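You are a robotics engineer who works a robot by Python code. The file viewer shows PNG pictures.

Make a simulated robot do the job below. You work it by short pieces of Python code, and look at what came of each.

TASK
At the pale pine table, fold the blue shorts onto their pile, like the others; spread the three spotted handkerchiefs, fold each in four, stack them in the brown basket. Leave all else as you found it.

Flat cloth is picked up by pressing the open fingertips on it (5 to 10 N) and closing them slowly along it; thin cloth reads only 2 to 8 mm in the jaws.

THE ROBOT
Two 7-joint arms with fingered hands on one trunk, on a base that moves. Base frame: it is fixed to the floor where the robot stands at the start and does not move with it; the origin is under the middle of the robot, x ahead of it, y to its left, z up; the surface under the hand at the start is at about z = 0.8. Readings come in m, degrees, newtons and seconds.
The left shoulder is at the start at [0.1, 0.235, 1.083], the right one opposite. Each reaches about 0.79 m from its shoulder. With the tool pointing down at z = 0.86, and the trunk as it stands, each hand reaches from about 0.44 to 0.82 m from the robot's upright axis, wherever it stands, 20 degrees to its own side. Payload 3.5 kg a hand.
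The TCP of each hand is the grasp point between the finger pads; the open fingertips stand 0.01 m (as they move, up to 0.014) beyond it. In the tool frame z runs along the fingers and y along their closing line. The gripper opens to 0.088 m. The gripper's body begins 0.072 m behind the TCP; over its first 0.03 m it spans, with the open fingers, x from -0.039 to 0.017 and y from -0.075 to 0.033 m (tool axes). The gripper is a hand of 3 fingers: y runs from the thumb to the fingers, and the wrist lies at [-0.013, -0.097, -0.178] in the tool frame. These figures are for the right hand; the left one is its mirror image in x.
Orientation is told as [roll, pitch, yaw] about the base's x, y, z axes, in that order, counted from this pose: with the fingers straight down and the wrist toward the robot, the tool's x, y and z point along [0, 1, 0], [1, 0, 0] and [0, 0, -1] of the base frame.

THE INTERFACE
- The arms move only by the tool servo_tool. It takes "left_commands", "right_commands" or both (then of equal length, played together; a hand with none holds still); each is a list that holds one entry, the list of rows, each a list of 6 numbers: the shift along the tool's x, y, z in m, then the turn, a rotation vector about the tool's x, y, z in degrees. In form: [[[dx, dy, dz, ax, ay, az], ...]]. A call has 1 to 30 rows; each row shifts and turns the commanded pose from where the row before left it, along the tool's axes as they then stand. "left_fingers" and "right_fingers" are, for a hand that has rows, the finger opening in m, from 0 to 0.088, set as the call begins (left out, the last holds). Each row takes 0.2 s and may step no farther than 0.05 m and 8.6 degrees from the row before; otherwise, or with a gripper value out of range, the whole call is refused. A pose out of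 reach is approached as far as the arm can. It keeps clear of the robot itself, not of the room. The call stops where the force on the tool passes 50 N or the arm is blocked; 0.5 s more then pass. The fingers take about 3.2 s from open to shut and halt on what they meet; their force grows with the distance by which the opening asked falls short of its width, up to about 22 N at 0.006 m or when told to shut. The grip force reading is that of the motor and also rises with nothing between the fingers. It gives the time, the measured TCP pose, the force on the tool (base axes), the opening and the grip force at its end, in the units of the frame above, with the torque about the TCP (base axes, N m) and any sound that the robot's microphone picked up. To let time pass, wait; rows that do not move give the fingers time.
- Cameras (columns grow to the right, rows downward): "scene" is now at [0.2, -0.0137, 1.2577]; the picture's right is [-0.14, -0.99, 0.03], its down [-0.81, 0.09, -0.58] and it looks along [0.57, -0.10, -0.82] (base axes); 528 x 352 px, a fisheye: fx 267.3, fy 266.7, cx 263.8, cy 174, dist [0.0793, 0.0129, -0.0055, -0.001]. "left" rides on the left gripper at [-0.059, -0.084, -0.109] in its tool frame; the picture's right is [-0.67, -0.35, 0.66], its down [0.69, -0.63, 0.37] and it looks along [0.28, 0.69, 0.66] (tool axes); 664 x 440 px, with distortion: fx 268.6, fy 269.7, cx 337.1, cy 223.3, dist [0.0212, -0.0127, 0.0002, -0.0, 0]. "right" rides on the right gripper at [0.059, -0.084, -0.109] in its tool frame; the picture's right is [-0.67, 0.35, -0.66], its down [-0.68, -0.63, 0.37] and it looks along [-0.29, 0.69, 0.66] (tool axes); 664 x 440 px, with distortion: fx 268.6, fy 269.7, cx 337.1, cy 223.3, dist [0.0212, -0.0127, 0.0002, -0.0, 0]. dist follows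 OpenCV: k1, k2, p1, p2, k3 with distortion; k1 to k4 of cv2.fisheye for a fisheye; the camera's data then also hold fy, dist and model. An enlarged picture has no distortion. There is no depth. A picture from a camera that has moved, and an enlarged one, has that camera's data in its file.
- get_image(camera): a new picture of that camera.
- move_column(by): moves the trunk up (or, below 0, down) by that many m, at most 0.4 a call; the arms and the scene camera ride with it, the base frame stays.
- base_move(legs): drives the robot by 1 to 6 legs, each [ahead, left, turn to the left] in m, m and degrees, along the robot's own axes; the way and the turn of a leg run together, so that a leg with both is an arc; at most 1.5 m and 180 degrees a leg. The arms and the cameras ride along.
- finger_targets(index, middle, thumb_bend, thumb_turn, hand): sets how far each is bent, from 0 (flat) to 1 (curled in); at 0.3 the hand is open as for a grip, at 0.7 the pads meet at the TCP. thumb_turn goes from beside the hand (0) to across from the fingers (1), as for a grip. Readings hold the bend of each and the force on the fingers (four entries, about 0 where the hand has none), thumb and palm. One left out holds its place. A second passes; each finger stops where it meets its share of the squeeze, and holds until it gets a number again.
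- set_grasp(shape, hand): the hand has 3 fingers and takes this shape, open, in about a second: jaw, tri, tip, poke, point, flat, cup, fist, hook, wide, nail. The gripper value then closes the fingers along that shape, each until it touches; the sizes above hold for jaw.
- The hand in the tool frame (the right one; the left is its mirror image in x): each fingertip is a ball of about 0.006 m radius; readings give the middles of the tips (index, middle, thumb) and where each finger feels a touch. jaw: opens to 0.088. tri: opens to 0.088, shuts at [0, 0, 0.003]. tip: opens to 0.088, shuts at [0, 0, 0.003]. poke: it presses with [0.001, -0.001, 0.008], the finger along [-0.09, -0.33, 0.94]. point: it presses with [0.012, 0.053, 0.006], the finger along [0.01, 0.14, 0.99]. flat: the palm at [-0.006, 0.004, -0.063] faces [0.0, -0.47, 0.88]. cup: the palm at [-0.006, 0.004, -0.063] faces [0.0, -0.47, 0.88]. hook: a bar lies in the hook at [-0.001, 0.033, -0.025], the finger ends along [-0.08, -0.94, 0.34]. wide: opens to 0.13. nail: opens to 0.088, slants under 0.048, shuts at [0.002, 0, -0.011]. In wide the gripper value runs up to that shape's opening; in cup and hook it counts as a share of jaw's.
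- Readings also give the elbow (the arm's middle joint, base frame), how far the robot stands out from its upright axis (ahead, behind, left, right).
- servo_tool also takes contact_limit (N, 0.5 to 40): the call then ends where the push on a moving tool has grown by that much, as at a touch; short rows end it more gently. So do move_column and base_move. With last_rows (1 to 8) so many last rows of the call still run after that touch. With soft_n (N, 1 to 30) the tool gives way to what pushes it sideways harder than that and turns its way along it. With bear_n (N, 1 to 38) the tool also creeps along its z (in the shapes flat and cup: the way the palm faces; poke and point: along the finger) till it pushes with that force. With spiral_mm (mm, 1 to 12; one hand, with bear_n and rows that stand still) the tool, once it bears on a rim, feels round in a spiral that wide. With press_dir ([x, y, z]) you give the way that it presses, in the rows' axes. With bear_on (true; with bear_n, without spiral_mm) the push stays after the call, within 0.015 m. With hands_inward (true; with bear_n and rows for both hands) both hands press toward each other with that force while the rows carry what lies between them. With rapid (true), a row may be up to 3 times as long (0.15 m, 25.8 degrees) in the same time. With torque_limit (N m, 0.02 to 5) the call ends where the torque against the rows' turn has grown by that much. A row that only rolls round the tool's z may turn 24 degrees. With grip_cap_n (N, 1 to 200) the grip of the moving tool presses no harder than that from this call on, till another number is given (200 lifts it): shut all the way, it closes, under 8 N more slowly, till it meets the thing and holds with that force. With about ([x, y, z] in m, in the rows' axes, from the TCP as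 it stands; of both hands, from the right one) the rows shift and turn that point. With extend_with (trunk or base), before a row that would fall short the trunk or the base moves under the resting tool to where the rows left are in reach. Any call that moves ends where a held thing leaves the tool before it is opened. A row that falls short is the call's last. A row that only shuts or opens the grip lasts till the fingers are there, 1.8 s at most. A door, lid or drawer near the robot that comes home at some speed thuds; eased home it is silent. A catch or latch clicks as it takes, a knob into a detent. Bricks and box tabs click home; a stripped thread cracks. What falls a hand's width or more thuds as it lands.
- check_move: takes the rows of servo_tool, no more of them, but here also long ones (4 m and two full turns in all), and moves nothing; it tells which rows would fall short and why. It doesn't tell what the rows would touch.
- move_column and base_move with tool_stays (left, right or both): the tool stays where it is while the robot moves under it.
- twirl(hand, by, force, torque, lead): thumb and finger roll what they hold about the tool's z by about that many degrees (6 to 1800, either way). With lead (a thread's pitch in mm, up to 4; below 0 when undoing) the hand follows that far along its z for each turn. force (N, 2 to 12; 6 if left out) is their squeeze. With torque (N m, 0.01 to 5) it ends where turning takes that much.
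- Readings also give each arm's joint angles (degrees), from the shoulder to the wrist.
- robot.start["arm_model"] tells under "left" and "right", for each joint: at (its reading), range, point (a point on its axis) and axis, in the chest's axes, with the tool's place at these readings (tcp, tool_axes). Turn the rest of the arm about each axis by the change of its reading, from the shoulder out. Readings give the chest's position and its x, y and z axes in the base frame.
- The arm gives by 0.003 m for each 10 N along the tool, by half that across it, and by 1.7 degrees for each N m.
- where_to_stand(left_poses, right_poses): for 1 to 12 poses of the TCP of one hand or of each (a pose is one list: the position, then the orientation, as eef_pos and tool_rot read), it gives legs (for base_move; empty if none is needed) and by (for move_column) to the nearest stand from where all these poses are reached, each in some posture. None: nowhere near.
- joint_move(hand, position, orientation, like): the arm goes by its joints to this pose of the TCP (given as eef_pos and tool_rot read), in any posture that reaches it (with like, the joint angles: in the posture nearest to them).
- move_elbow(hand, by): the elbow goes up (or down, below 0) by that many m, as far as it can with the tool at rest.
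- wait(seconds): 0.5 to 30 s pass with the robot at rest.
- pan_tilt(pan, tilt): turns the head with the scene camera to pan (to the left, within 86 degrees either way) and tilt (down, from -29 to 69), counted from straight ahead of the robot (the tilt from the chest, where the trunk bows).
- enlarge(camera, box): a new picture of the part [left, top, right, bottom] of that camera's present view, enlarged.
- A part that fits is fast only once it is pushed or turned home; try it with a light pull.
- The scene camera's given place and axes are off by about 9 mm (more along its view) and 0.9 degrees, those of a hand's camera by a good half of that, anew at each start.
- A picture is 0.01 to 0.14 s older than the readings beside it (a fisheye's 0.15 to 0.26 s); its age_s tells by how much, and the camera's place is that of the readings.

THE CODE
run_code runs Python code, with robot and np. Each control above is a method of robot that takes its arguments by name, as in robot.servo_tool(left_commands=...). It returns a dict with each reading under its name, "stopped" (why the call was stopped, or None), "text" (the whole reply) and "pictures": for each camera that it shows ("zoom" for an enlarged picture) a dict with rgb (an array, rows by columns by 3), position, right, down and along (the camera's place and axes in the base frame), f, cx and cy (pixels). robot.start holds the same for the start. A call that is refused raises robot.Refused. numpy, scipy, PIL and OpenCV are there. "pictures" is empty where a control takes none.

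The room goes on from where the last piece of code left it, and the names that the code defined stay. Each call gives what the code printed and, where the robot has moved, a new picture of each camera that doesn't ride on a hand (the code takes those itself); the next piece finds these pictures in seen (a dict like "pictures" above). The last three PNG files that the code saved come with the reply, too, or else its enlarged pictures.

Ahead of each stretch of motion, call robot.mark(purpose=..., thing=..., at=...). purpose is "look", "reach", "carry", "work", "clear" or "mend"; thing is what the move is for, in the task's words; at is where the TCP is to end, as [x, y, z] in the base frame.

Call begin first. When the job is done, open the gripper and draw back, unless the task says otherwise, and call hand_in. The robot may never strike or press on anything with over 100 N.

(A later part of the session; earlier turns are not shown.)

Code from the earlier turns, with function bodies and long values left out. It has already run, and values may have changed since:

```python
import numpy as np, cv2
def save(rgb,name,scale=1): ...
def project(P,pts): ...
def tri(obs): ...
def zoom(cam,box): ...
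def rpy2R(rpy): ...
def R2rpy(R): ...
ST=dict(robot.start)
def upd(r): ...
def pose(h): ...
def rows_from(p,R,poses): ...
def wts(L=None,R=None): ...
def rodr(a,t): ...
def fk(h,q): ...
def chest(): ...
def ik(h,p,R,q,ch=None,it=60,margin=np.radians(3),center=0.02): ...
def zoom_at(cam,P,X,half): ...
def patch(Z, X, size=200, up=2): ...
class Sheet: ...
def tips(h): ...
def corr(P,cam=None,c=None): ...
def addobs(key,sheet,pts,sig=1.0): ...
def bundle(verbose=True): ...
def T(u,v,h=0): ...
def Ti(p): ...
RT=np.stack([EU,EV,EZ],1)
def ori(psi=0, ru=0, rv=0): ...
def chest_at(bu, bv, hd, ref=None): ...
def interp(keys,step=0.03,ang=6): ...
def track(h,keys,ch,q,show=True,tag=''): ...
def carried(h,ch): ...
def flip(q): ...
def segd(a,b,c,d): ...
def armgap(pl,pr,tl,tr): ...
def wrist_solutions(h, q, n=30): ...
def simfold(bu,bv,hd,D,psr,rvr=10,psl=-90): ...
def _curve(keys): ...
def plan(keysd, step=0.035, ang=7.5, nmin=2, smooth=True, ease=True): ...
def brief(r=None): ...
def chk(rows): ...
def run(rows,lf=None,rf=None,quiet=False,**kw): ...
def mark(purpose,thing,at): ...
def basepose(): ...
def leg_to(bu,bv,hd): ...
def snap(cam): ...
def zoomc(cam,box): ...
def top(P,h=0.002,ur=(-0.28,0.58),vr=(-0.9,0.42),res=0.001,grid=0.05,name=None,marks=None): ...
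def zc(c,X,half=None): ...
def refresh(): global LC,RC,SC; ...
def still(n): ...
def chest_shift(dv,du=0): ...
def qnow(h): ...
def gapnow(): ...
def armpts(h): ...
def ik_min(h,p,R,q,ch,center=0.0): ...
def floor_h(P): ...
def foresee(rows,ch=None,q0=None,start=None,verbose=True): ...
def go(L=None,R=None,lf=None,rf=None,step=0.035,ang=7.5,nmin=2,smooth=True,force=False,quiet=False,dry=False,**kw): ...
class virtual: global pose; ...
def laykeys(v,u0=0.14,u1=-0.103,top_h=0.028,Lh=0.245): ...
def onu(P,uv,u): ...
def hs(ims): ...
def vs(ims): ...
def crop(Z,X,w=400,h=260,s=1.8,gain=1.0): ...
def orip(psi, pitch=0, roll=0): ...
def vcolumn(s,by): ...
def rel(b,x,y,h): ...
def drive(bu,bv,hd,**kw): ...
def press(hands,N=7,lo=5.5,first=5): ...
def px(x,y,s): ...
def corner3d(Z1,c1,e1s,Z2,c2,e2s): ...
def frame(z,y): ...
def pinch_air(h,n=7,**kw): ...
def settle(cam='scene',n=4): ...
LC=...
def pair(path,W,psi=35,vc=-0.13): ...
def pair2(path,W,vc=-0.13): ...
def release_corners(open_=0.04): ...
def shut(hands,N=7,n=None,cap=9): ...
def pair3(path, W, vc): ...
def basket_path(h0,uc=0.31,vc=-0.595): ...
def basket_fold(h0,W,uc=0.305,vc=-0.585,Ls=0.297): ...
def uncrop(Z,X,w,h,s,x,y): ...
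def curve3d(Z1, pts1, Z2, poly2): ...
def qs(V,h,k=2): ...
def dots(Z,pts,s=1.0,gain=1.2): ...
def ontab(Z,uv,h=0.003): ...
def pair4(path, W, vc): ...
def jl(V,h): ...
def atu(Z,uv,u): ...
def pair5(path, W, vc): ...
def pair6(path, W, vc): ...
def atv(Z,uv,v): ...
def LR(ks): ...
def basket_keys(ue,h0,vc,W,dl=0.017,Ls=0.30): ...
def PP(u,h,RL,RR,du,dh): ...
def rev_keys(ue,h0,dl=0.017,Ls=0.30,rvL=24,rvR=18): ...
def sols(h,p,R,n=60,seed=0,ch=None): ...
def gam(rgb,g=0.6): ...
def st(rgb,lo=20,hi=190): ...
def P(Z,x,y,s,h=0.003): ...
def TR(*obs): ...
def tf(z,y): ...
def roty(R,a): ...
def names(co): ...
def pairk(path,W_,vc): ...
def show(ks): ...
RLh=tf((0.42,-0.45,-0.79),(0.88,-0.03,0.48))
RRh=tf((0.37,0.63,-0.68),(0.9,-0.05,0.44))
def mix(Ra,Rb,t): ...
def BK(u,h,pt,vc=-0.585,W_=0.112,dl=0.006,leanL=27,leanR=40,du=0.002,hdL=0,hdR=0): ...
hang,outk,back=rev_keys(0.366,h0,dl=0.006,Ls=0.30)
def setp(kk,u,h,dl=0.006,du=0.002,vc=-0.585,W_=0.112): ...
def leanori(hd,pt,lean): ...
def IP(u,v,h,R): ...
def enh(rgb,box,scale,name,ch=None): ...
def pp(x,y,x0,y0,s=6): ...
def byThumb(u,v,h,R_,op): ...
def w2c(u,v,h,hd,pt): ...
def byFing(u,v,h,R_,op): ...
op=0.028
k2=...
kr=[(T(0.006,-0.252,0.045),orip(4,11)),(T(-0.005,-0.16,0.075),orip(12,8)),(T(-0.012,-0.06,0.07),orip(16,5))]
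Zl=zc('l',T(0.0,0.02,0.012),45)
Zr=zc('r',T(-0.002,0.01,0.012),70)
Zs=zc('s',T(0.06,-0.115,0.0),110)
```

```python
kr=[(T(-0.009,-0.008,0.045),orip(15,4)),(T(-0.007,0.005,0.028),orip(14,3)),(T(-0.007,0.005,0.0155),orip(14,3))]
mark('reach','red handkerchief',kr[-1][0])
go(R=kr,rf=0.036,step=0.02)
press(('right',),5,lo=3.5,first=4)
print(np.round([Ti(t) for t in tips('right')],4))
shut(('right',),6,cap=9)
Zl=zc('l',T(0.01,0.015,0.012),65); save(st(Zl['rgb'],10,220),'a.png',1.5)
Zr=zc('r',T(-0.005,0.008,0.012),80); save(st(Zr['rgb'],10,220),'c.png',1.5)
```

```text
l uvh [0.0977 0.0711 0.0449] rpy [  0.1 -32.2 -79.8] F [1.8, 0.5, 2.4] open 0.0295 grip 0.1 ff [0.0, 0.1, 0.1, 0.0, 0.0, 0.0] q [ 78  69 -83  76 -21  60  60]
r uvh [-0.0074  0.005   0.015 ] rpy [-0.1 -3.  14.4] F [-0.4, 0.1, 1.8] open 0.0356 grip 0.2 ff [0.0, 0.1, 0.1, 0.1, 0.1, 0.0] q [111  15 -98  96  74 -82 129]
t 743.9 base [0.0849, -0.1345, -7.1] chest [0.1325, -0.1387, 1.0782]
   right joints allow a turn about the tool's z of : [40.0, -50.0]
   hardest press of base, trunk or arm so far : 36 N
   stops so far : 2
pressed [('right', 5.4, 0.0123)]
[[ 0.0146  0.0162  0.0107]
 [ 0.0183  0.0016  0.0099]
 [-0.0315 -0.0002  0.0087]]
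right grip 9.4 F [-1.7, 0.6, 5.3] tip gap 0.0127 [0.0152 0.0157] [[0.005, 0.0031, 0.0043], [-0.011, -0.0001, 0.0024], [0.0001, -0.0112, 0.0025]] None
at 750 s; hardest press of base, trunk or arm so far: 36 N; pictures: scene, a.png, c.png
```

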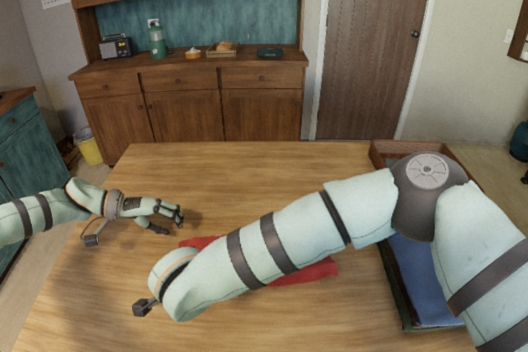

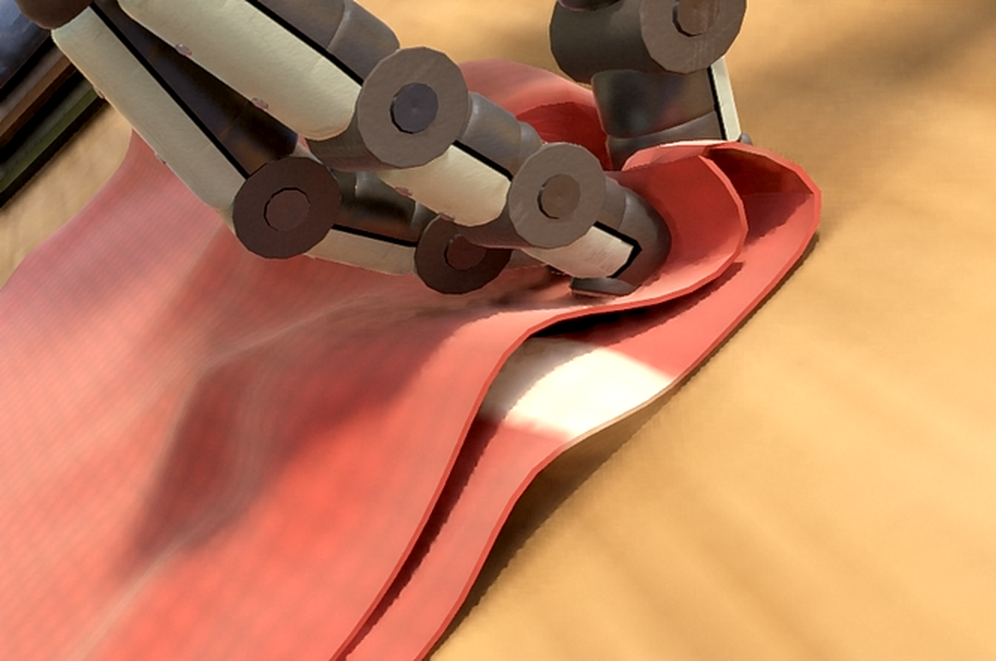

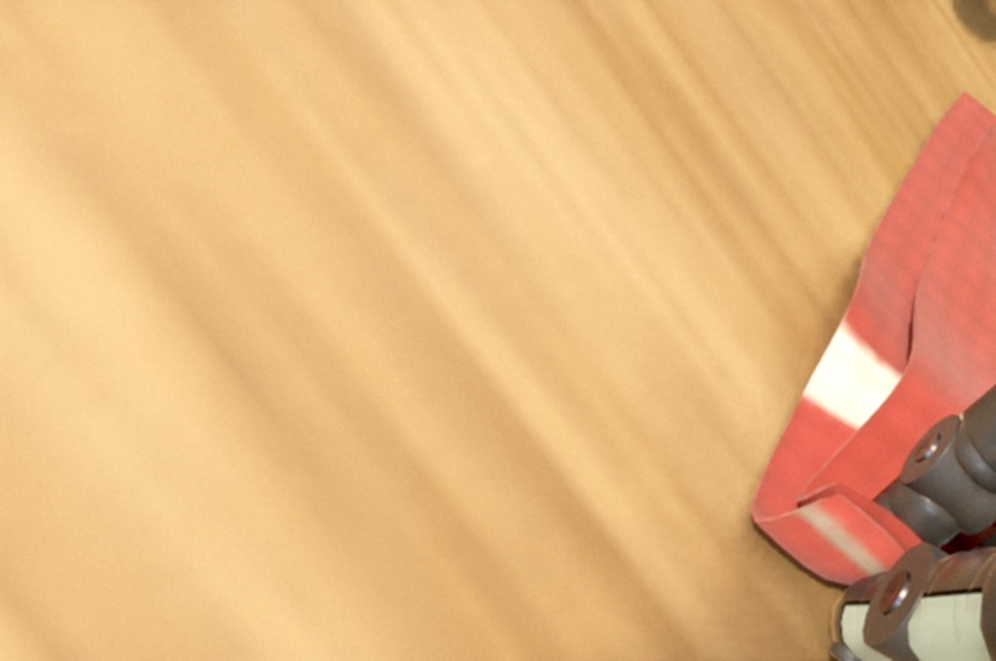

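```python
refresh()
print('corner',P(Zr,965,94,1.5,0.001))
kr=[(T(0.004,0.0,0.05),orip(19,9)),(T(0.028,-0.012,0.098),orip(30,18))]
mark('work','red handkerchief',kr[-1][0])
go(R=kr,step=0.018)
t_=tips('right'); print(np.linalg.norm(t_[:2]-t_[2],axis=1))
refresh()
Zl=zc('l',T(0.065,0.035,0.025),95); save(st(Zl['rgb'],10,220),'a.png',2)
Zr=zc('r',T(0.065,0.035,0.025),95); save(st(Zr['rgb'],10,220),'c.png',2)
```

```text
corner [0.0921 0.0672 0.001 ]
l uvh [0.0975 0.0713 0.045 ] rpy [  0.1 -32.2 -79.8] F [1.7, 2.0, 2.1] open 0.0295 grip 0.1 ff [0.0, 0.0, 0.0, 0.0, 0.0, 0.1] q [ 78  69 -83  76 -21  60  60]
r uvh [ 0.0277 -0.0125  0.0958] rpy [  0.2 -18.2  30.2] F [-1.0, 0.7, 0.8] open 0.0 grip 9.1 ff [0.0, 0.0, 0.1, 0.0, 0.0, 0.0] q [113  30 -96 108  53 -71 119]
t 751.7 base [0.0849, -0.1345, -7.1] chest [0.1324, -0.139, 1.0775]
   right joints allow a turn about the tool's z of : [50.0, -100.0]
   hardest press of base, trunk or arm so far : 36 N
   stops so far : 2
[0.0152 0.0157]
at 752 s; hardest press of base, trunk or arm so far: 36 N; pictures: scene, a.png, c.png
```

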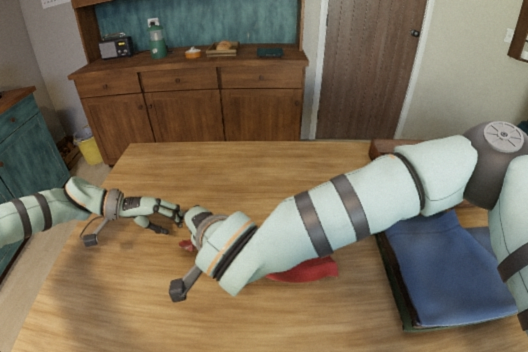

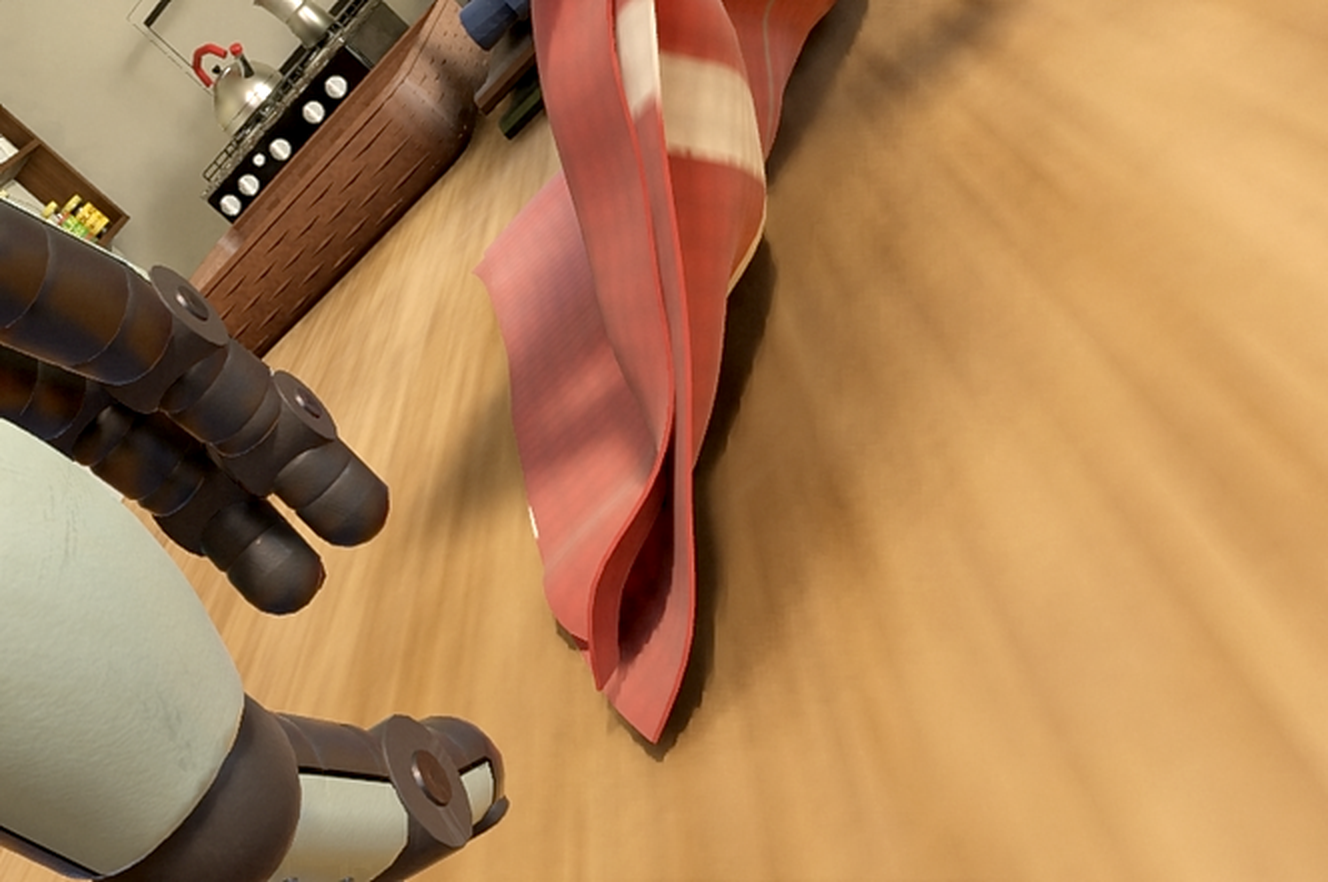

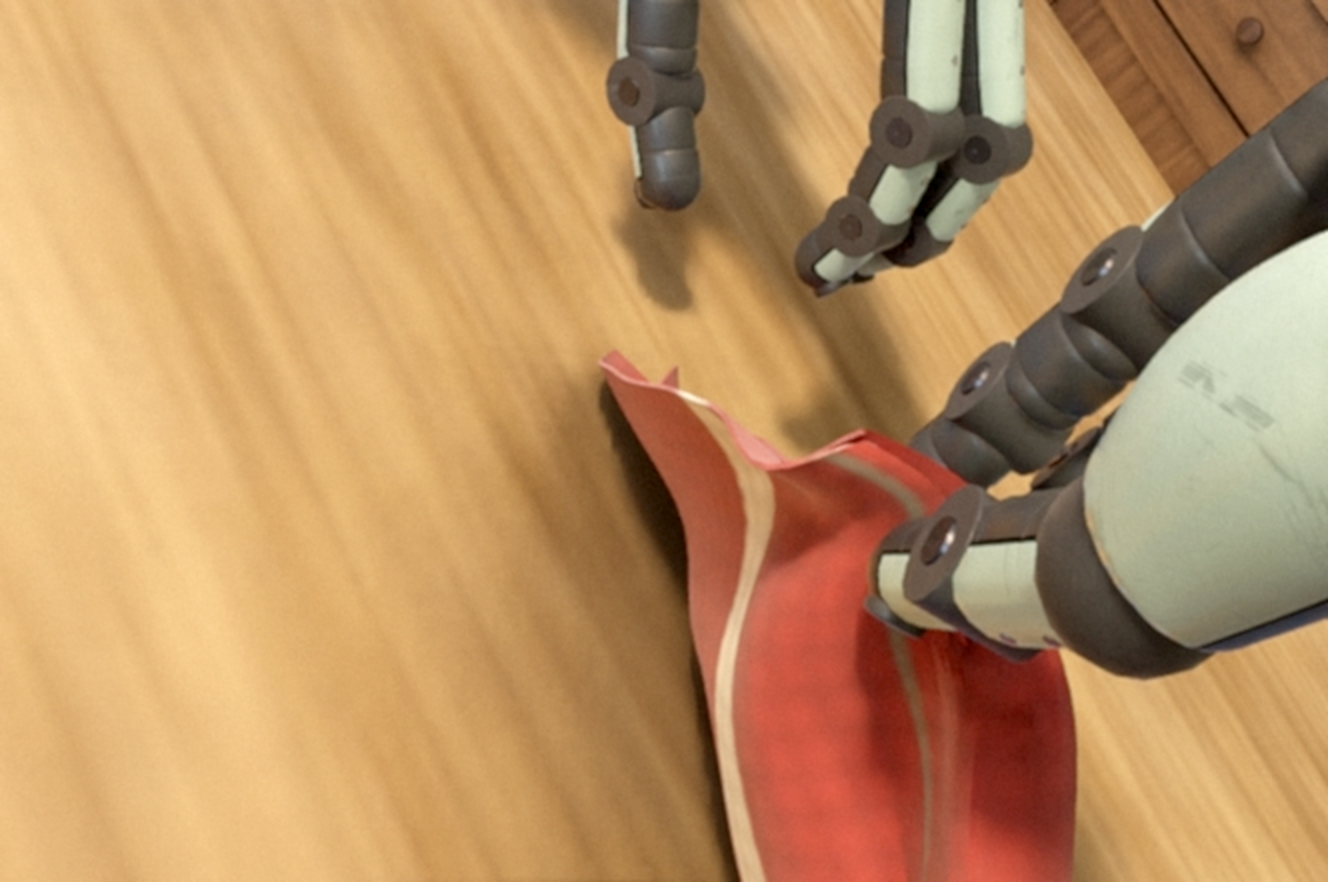

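```python
print('bottom corner',TR((Zl,px(658,743,2)),(Zr,px(616,351,2))))
print('top corner',TR((Zl,px(600,688,2)),(Zr,px(677,367,2))))
print('stripe low',TR((Zl,px(657,95,2)),(Zr,px(678,392,2))))
lB=[px(x,y,2) for x,y in [(675,705),(690,650),(694,580),(693,500),(690,400),(680,280),(668,170)]]
rB=[px(x,y,2) for x,y in [(616,351),(606,356),(600,363),(612,371),(640,383),(678,392),(712,405)]]
for q_,o in zip(lB,curve3d(Zl,lB,Zr,rB)): print(q_,o)
print('shadow',[np.round(P(Zl,x,y,2,0.0),4) for x,y in [(660,760),(700,700),(713,640),(718,520)]])
print('contact line',[np.round(P(Zl,x,y,2,0.002),4) for x,y in [(697,465),(715,390),(728,295),(765,225)]])
print('far edge',[np.round(P(Zl,x,y,2,0.003),4) for x,y in [(585,655),(550,600),(535,520),(510,380),(477,272)]])
Zs=zc('s',T(0.065,0.04,0.02),28); save(st(Zs['rgb'],10,170),'b.png',2)
```

```text
bottom corner (array([0.086 , 0.064 , 0.0061]), [[-1.8, -0.3], [-1.1, 0.4]])
top corner (array([0.091 , 0.055 , 0.0126]), [[-5.0, -0.8], [-3.2, 1.3]])
stripe low (array([0.0343, 0.0277, 0.0598]), [[0.9, 0.0], [0.7, -0.3]])
[337.25 352.25] (array([0.0819, 0.0603, 0.0065]), 0.2)
[344.75 324.75] (array([0.0751, 0.0591, 0.0112]), 0.6)
[346.75 289.75] (array([0.0688, 0.0564, 0.0174]), 1.0)
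[346.25 249.75] (array([0.0627, 0.0517, 0.024 ]), 0.4)
[344.75 199.75] (array([0.0543, 0.0491, 0.0337]), 0.5)
[339.75 139.75] (array([0.0469, 0.0383, 0.0427]), 0.2)
[333.75  84.75] (array([0.0394, 0.0317, 0.0528]), 0.6)
shadow [array([0.0902, 0.0592, 0.    ]), array([0.0826, 0.0528, 0.    ]), array([0.0791, 0.0426, 0.    ]), array([0.0748, 0.0154, 0.    ])]
contact line [array([ 0.0756, -0.0007,  0.002 ]), array([ 0.0693, -0.0206,  0.002 ]), array([ 0.0619, -0.0537,  0.002 ]), array([ 0.0497, -0.0715,  0.002 ])]
far edge [array([0.1008, 0.0308, 0.003 ]), array([0.1089, 0.0087, 0.003 ]), array([ 0.1139, -0.0229,  0.003 ]), array([ 0.1262, -0.1042,  0.003 ]), array([ 0.1505, -0.2262,  0.003 ])]
at 752 s; hardest press of base, trunk or arm so far: 36 N; pictures: b.png
```

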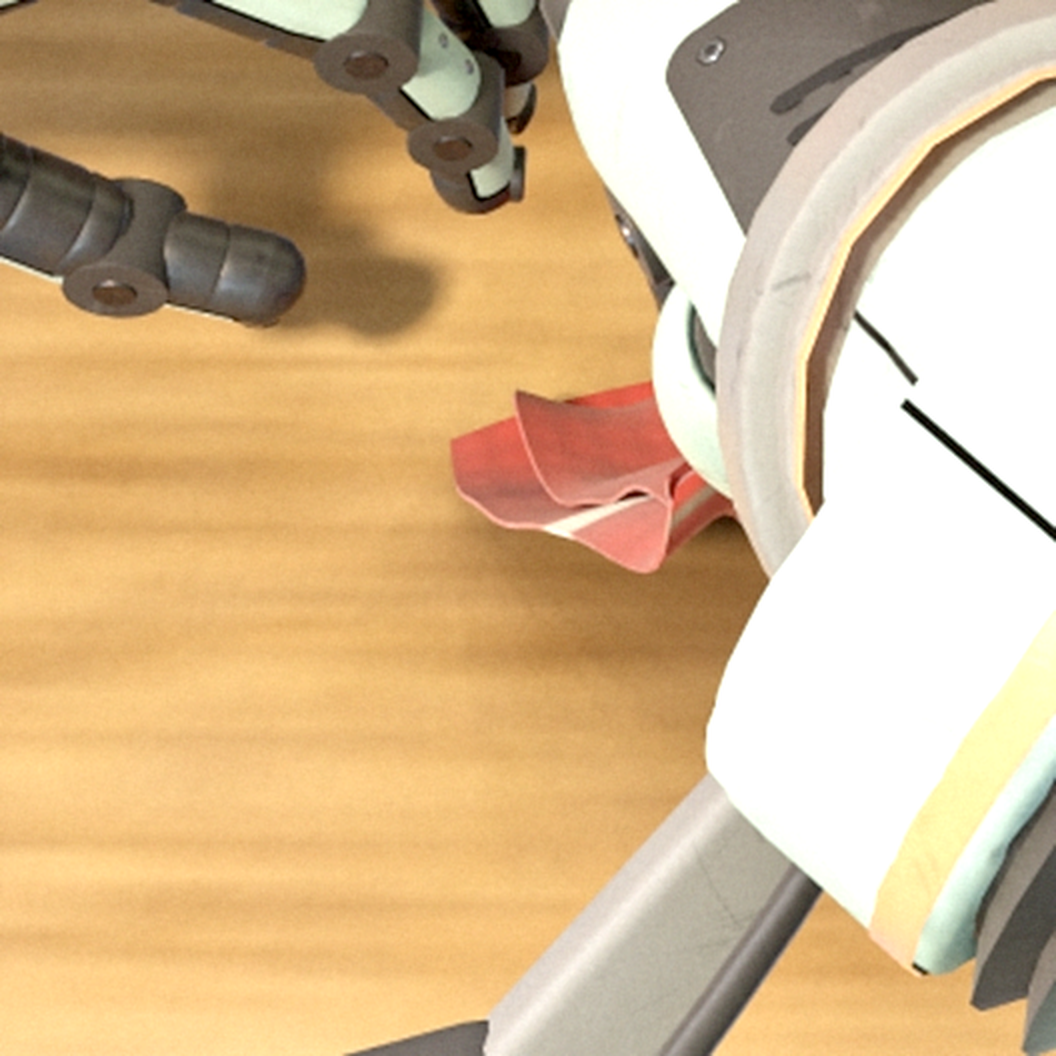

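```python
import inspect
brief()
refresh()
save(LC['rgb'],'l.png',1.5); save(SC['rgb'],'s.png',2)
```

```text
l uvh [0.0975 0.0713 0.045 ] rpy [  0.1 -32.2 -79.8] F [1.7, 2.0, 2.1] open 0.0295 grip 0.1 ff [0.0, 0.0, 0.0, 0.0, 0.0, 0.1] q [ 78  69 -83  76 -21  60  60]
r uvh [ 0.0277 -0.0125  0.0958] rpy [  0.2 -18.2  30.2] F [-1.0, 0.7, 0.8] open 0.0 grip 9.1 ff [0.0, 0.0, 0.1, 0.0, 0.0, 0.0] q [113  30 -96 108  53 -71 119]
t 751.7 base [0.0849, -0.1345, -7.1] chest [0.1324, -0.139, 1.0775]
at 752 s; hardest press of base, trunk or arm so far: 36 N; pictures: l.png, s.png
```

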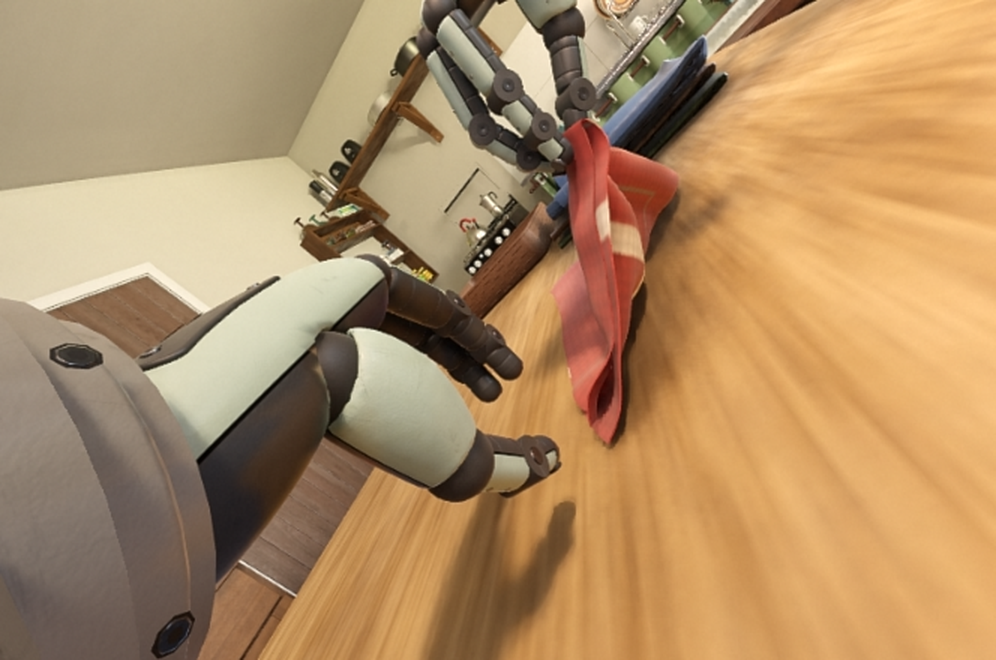

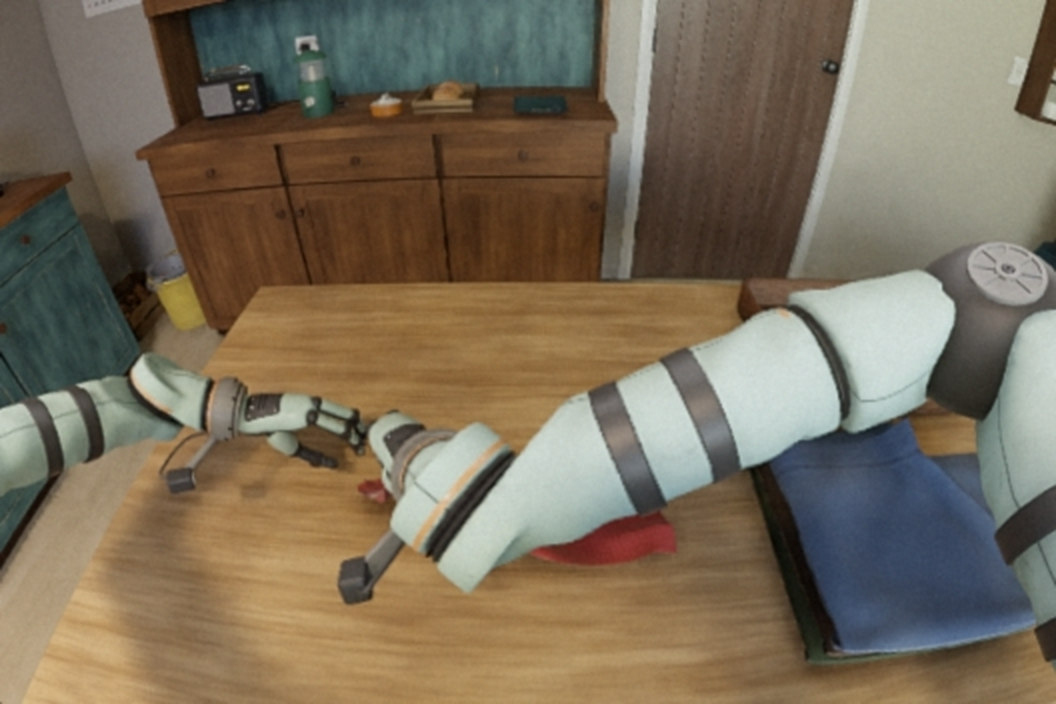

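```python
Zl=zc('l',T(0.065,0.045,0.03),70); Zr=zc('r',T(0.065,0.045,0.03),80)
save(Zl['rgb'],'zl.png',1.5); save(Zr['rgb'],'zr.png',1.5)
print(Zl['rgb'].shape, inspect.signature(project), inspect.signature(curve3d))
print(tips('left')); print([Ti(t) for t in tips('left')])
print([Ti(t) for t in tips('right')])
```

```text
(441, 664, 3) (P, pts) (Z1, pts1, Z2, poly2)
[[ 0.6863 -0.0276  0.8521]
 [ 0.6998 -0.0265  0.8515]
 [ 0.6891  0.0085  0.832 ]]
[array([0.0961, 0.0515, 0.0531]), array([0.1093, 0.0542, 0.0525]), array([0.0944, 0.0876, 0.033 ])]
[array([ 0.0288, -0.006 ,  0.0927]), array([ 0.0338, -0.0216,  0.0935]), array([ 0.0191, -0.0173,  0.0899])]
at 752 s; hardest press of base, trunk or arm so far: 36 N; pictures: zl.png, zr.png
```

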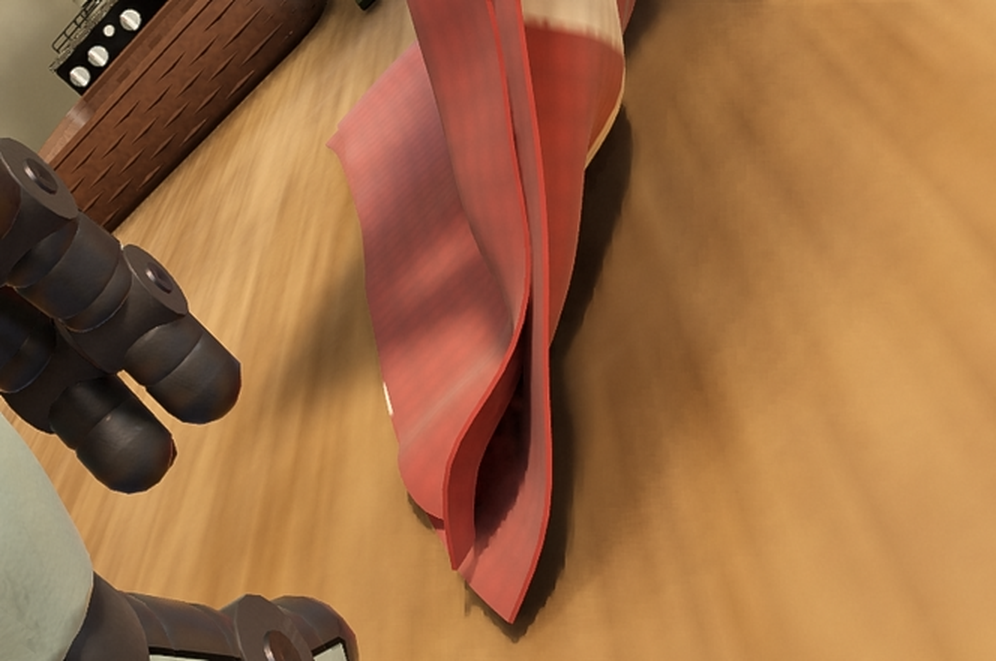

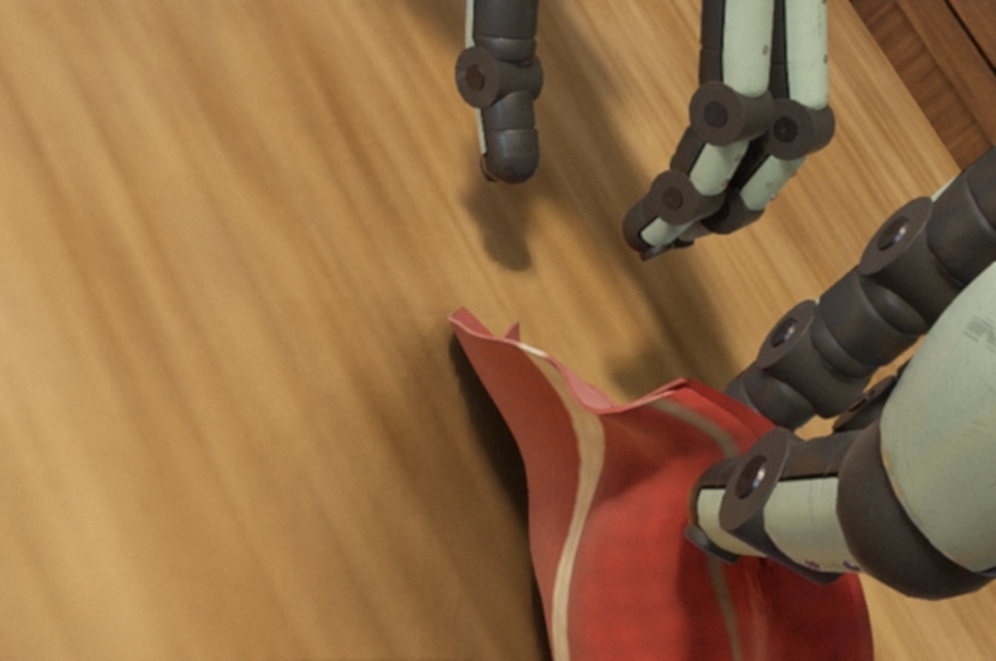

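```python
for hd,pt in ((-55,32),(-65,32),(-45,32)):
    Rk=orip(hd,pt)
    k1=byThumb(0.068,0.080,0.012,Rk,0.034);k2=byThumb(0.066,0.062,0.0088,Rk,0.034);k3=byThumb(0.066,0.038,0.0088,Rk,0.034)
    print(hd,pt,Ti(k1[0]),Ti(k3[0]))
    go(L=[k1,k2,k3],dry=True,step=0.015,ang=6)
# triangulate top layer edge for reference: where do candidate pinch points project
def ov(Z,pts,s=1.5,name='a.png'):
    from PIL import Image,ImageDraw
    im=Image.fromarray(Z['rgb']).resize((int(Z['rgb'].shape[1]*s),int(Z['rgb'].shape[0]*s)),Image.LANCZOS);d=ImageDraw.Draw(im)
    pp=project(Z,np.array([T(*p) for p in pts]))
    for i,q in enumerate(np.array(pp)):
        x,y=q[0]*s,q[1]*s;d.ellipse([x-3,y-3,x+3,y+3],outline=(0,255,0));d.text((x+5,y-5),str(i),fill=(0,255,255))
    im.save(name)
pts=[(0.066,0.062,0.0088),(0.066,0.038,0.0088),(0.070,0.036,0.02),(0.087,0.005,0.033),(0.087,0.045,0.033)]
ov(Zl,pts,name='a.png');ov(Zr,pts,name='b.png')
```

```text
-55 32 [0.0786 0.0648 0.0267] [0.0766 0.0228 0.0235]
foresee {'left': {'arm': 0.123, 'cam': 0.071, 'err': np.float64(0.0), 'q': [67, 73, -75, 104, 0, 7, 72], 'elb': [-0.21, 0.35, 0.24]}, 'right': {'arm': 0.234, 'cam': 0.173, 'err': np.float64(0.0), 'q': [112, 30, -96, 108, 53, -70, 118], 'elb': [-0.08, -0.36, 0.34]}} gap 0.022
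16 rows: every row is in reach
-65 32 [0.0758 0.0632 0.0267] [0.0738 0.0212 0.0235]
foresee {'left': {'arm': 0.123, 'cam': 0.071, 'err': np.float64(0.0), 'q': [71, 71, -80, 97, -8, 23, 70], 'elb': [-0.2, 0.34, 0.25]}, 'right': {'arm': 0.234, 'cam': 0.173, 'err': np.float64(0.0), 'q': [112, 30, -96, 108, 53, -70, 118], 'elb': [-0.08, -0.36, 0.34]}} gap 0.026
12 rows: every row is in reach
-45 32 [0.0811 0.0669 0.0267] [0.0791 0.0249 0.0235]
foresee {'left': {'arm': 0.123, 'cam': 0.071, 'err': np.float64(0.0), 'q': [60, 72, -68, 110, 6, -9, 75], 'elb': [-0.22, 0.36, 0.22]}, 'right': {'arm': 0.234, 'cam': 0.173, 'err': np.float64(0.0), 'q': [112, 30, -96, 108, 53, -70, 118], 'elb': [-0.08, -0.36, 0.34]}} gap 0.018
20 rows: every row is in reach
at 752 s; hardest press of base, trunk or arm so far: 36 N; pictures: scene, a.png, b.png
```

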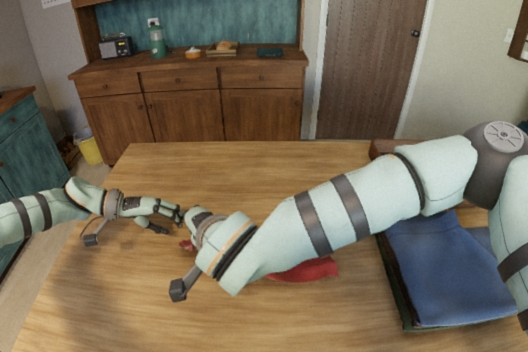

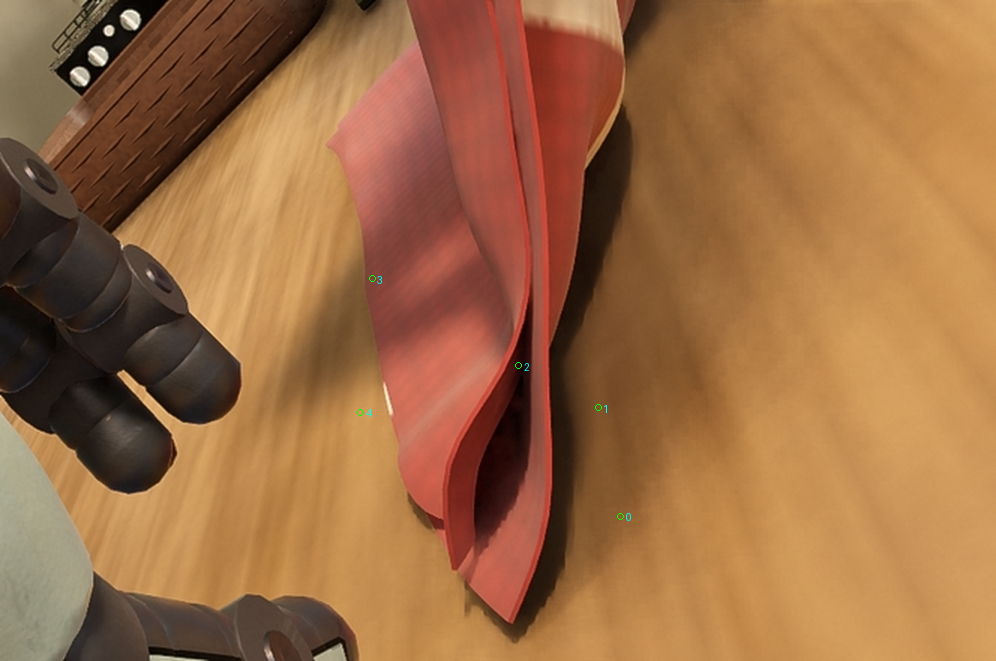

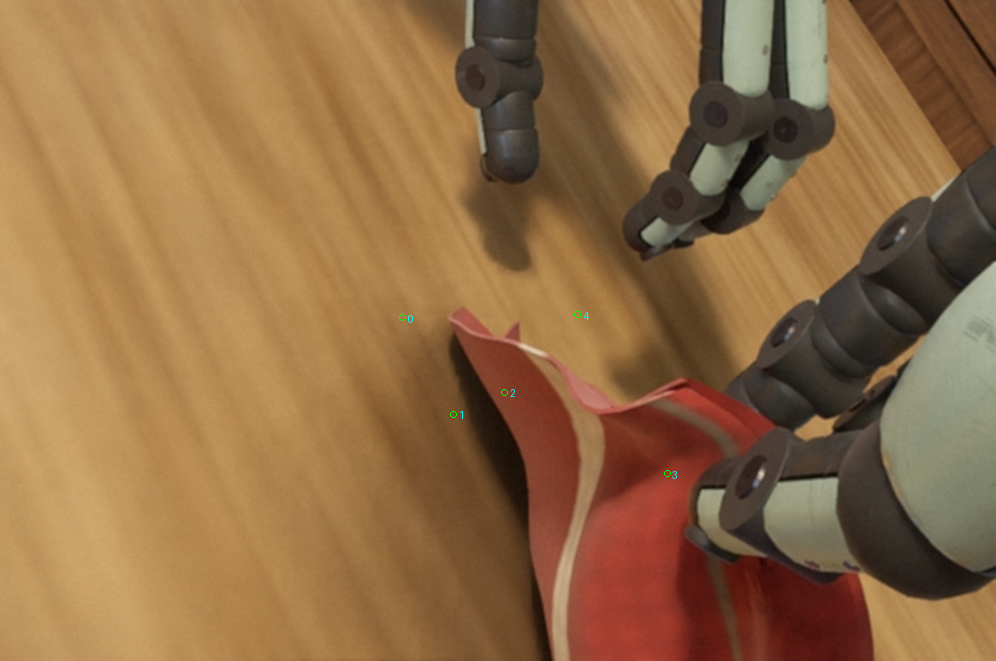

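```python
Rk=orip(-60,32)
k1=byThumb(0.070,0.080,0.013,Rk,0.034);k2=byThumb(0.067,0.062,0.0088,Rk,0.034);k3=byThumb(0.0675,0.038,0.0088,Rk,0.034)
mark('reach','red handkerchief',k3[0])
r=go(L=[k1,k2,k3],lf=0.034,step=0.015,ang=6)
print([Ti(t) for t in tips('left')])
refresh()
Zl=zc('l',T(0.07,0.035,0.025),90); Zr=zc('r',T(0.07,0.04,0.03),80)
save(Zl['rgb'],'zl.png',1.5); save(Zr['rgb'],'zr.png',1.5)
```

```text
l uvh [0.0764 0.022  0.0238] rpy [ -0.2 -32.1 -60.1] F [0.3, 2.9, 1.7] open 0.0342 grip 0.1 ff [0.1, 0.0, 0.0, 0.0, 0.0, 0.1] q [ 69  73 -77 101  -4  16  71]
r uvh [ 0.028  -0.0123  0.0959] rpy [  0.2 -18.1  30. ] F [-1.6, 0.7, 0.6] open 0.0 grip 9.5 ff [0.0, 0.0, 0.0, 0.0, 0.0, 0.0] q [113  30 -96 108  53 -71 119]
t 755.2 base [0.0849, -0.1345, -7.1] chest [0.1323, -0.139, 1.0777]
   left joints allow a turn about the tool's z of : [190.0, -120.0]
   hardest press of base, trunk or arm so far : 36 N
   stops so far : 2
[array([0.0822, 0.0012, 0.0338]), array([0.0942, 0.0083, 0.033 ]), array([0.0675, 0.0384, 0.0095])]
at 755 s; hardest press of base, trunk or arm so far: 36 N; pictures: scene, zl.png, zr.png
```

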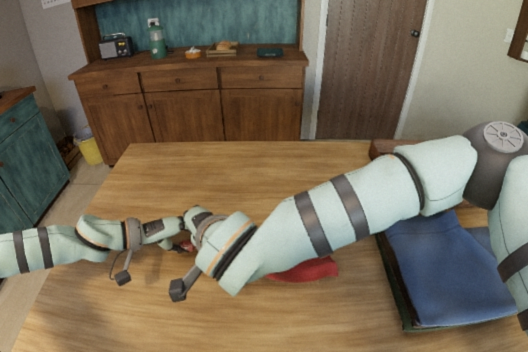

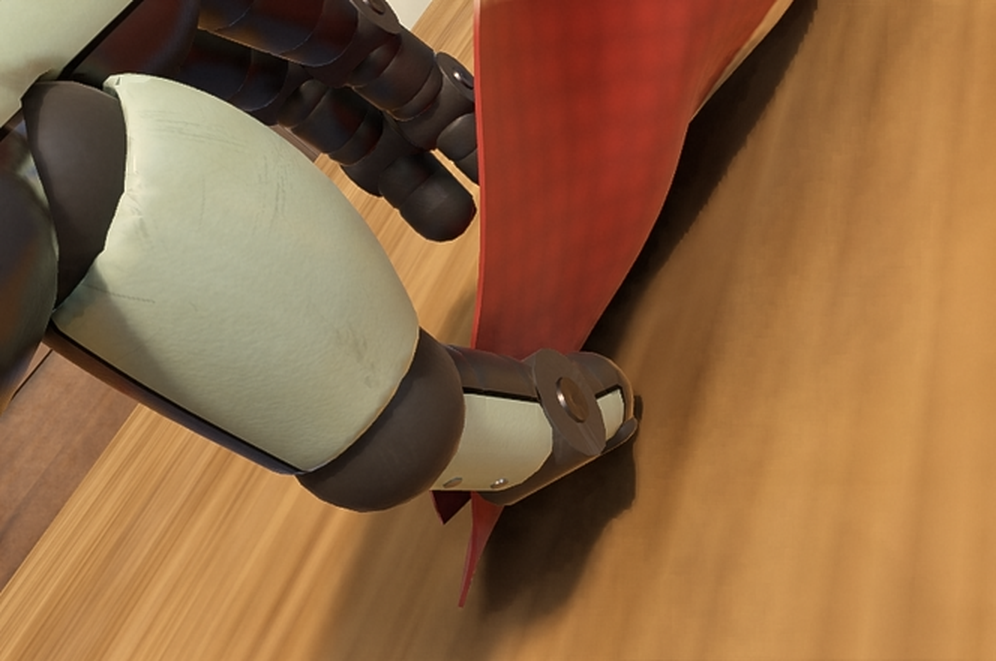

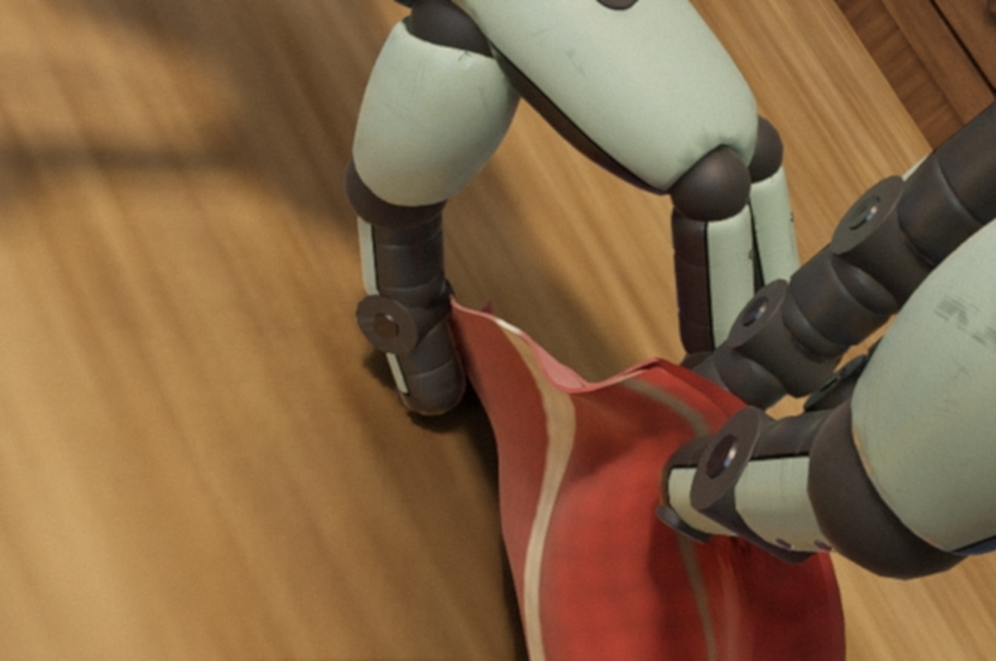

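```python
p,Rc=pose('left')
tgt=T(0.079,0.029,0.0225)
mark('reach','red handkerchief',tgt)
d=Rc.T@(tgt-p)
w=np.array([0.05,0.15,0.25,0.25,0.2,0.1,0,0])
rows={'left':np.array([np.r_[d*x,0,0,0] for x in w])}
r=run(rows,lf=0.0,quiet=True,grip_cap_n=9)
t=np.array(ST['left_fingertips']);print(ST['left_grip_force'],np.linalg.norm(t[:2]-t[2],axis=1),r['stopped'])
brief()
refresh()
Zl=zc('l',T(0.075,0.035,0.025),90); Zr=zc('r',T(0.07,0.04,0.03),80)
save(Zl['rgb'],'zl.png',1.5); save(Zr['rgb'],'zr.png',1.5)
```

```text
9.7 [0.013 0.014] None
l uvh [0.0788 0.0285 0.0233] rpy [ -0.3 -32.1 -60.2] F [0.5, -0.6, 2.5] open 0.0 grip 9.7 ff [0.0, 0.0, 0.0, 0.1, 0.0, 0.0] q [ 69  73 -77 100  -4  17  70]
r uvh [ 0.0282 -0.0123  0.0955] rpy [  0.3 -18.2  30. ] F [-0.8, 1.4, -0.6] open 0.0 grip 9.0 ff [0.1, 0.1, 0.0, 0.1, 0.0, 0.0] q [113  30 -96 108  53 -71 119]
t 759.0 base [0.0849, -0.1345, -7.1] chest [0.1323, -0.139, 1.0777]
at 759 s; hardest press of base, trunk or arm so far: 36 N; pictures: scene, zl.png, zr.png
```

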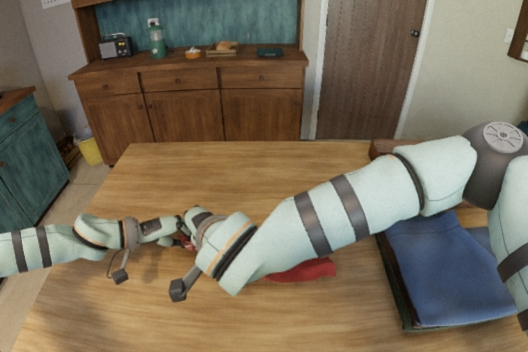

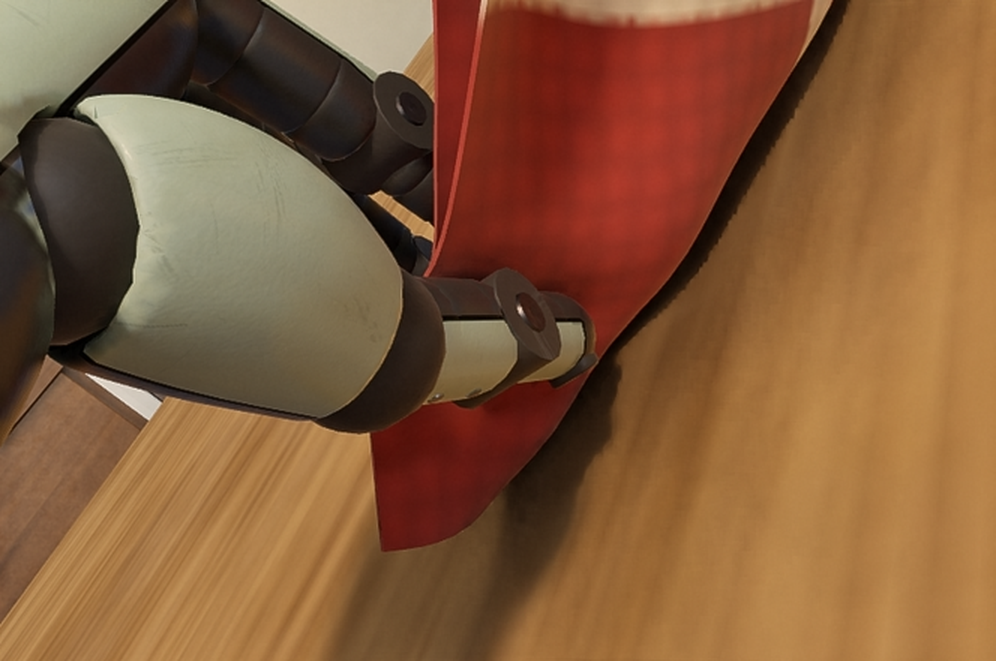

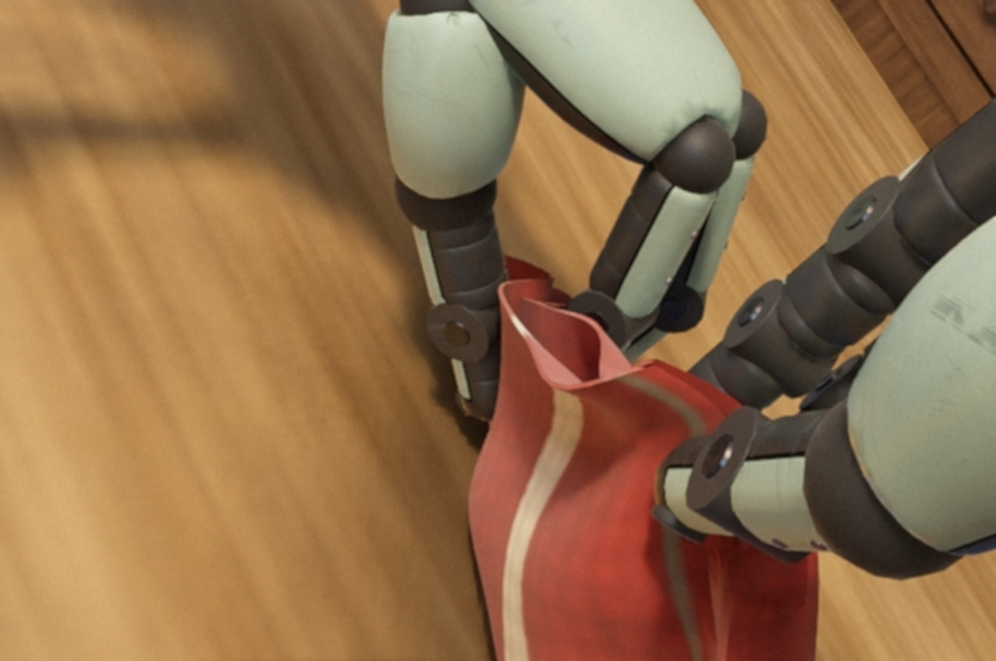

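```python
RL0=pose('left')[1];RR0=pose('right')[1]
print('RLh',np.round(RT.T@RLh,2).tolist(),'RRh',np.round(RT.T@RRh,2).tolist())
ms=[(0.075,-0.02,0.115),(0.115,-0.08,0.22),(0.17,-0.16,0.333),(0.2,-0.2,0.40)]
ds=[(0.045,0.068,-0.052),(0.025,0.09,-0.025),(0.005,0.097,-0.005),(0,0.098,0)]
ts=[0.25,0.55,0.85,1]
Lk=[(T(*(np.array(m)+np.array(d)/2)),mix(RL0,RLh,t)) for m,d,t in zip(ms,ds,ts)]
Rk_=[(T(*(np.array(m)-np.array(d)/2)),mix(RR0,RRh,t)) for m,d,t in zip(ms,ds,ts)]
go(L=Lk,R=Rk_,dry=True,step=0.028,ang=6)
for nm,ks in(('outk',outk),('back',back)):
    for k in ks: print(nm,Ti(k[0][0]),np.round(RT.T@k[0][1][:,2],2),np.round(RT.T@k[0][1][:,1],2),'|',Ti(k[1][0]),np.round(RT.T@k[1][1][:,2],2),np.round(RT.T@k[1][1][:,1],2))
```

```text
RLh [[0.24, 0.88, 0.42], [0.89, -0.03, -0.45], [-0.38, 0.48, -0.79]] RRh [[-0.24, 0.9, 0.37], [0.77, -0.05, 0.63], [0.58, 0.44, -0.68]]
foresee {'left': {'arm': 0.127, 'cam': 0.076, 'err': np.float64(0.0), 'q': [138, 46, -103, 77, 84, -40, 95], 'elb': [-0.15, 0.16, 0.48]}, 'right': {'arm': 0.236, 'cam': 0.176, 'err': np.float64(0.0), 'q': [123, 70, -89, 87, 93, -30, 76], 'elb': [-0.18, -0.54, 0.43]}} gap 0.033
19 rows: every row is in reach
outk [ 0.37  -0.529  0.317] [ 0.54 -0.44 -0.72] [ 0.8  -0.02  0.61] | [ 0.373 -0.641  0.311] [ 0.47  0.64 -0.61] [ 0.83 -0.08  0.55]
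outk [ 0.332 -0.529  0.303] [ 0.47 -0.45 -0.76] [ 0.85 -0.02  0.53] | [ 0.334 -0.641  0.297] [ 0.41  0.64 -0.64] [ 0.87 -0.07  0.49]
outk [ 0.295 -0.529  0.279] [ 0.39 -0.46 -0.8 ] [ 0.89 -0.03  0.45] | [ 0.297 -0.641  0.273] [ 0.34  0.65 -0.68] [ 0.91 -0.05  0.41]
outk [ 0.252 -0.529  0.244] [ 0.31 -0.46 -0.83] [ 0.93 -0.03  0.37] | [ 0.254 -0.641  0.238] [ 0.27  0.66 -0.7 ] [ 0.95 -0.05  0.31]
outk [ 0.22  -0.529  0.216] [ 0.25 -0.45 -0.86] [ 0.95 -0.03  0.29] | [ 0.221 -0.641  0.21 ] [ 0.21  0.66 -0.72] [ 0.97 -0.05  0.23]
outk [ 0.206 -0.529  0.188] [ 0.22 -0.43 -0.87] [ 0.96 -0.04  0.26] | [ 0.206 -0.641  0.182] [ 0.17  0.66 -0.73] [ 0.98 -0.07  0.17]
outk [ 0.208 -0.529  0.165] [ 0.2  -0.42 -0.89] [ 0.97 -0.05  0.24] | [ 0.208 -0.641  0.159] [ 0.16  0.67 -0.73] [ 0.99 -0.09  0.14]
back [ 0.246 -0.529  0.148] [ 0.24 -0.37 -0.9 ] [ 0.95 -0.08  0.29] | [ 0.241  -0.641   0.1429] [ 0.17  0.65 -0.74] [ 0.98 -0.13  0.12]
back [ 0.296 -0.529  0.116] [ 0.32 -0.3  -0.9 ] [ 0.92 -0.13  0.37] | [ 0.286  -0.641   0.1127] [ 0.22  0.62 -0.75] [ 0.97 -0.19  0.13]
back [ 0.332 -0.529  0.076] [ 0.4  -0.23 -0.88] [ 0.87 -0.19  0.45] | [ 0.3269 -0.641   0.0742] [ 0.29  0.58 -0.76] [ 0.95 -0.23  0.18]
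at 759 s; hardest press of base, trunk or arm so far: 36 N; pictures: scene
```

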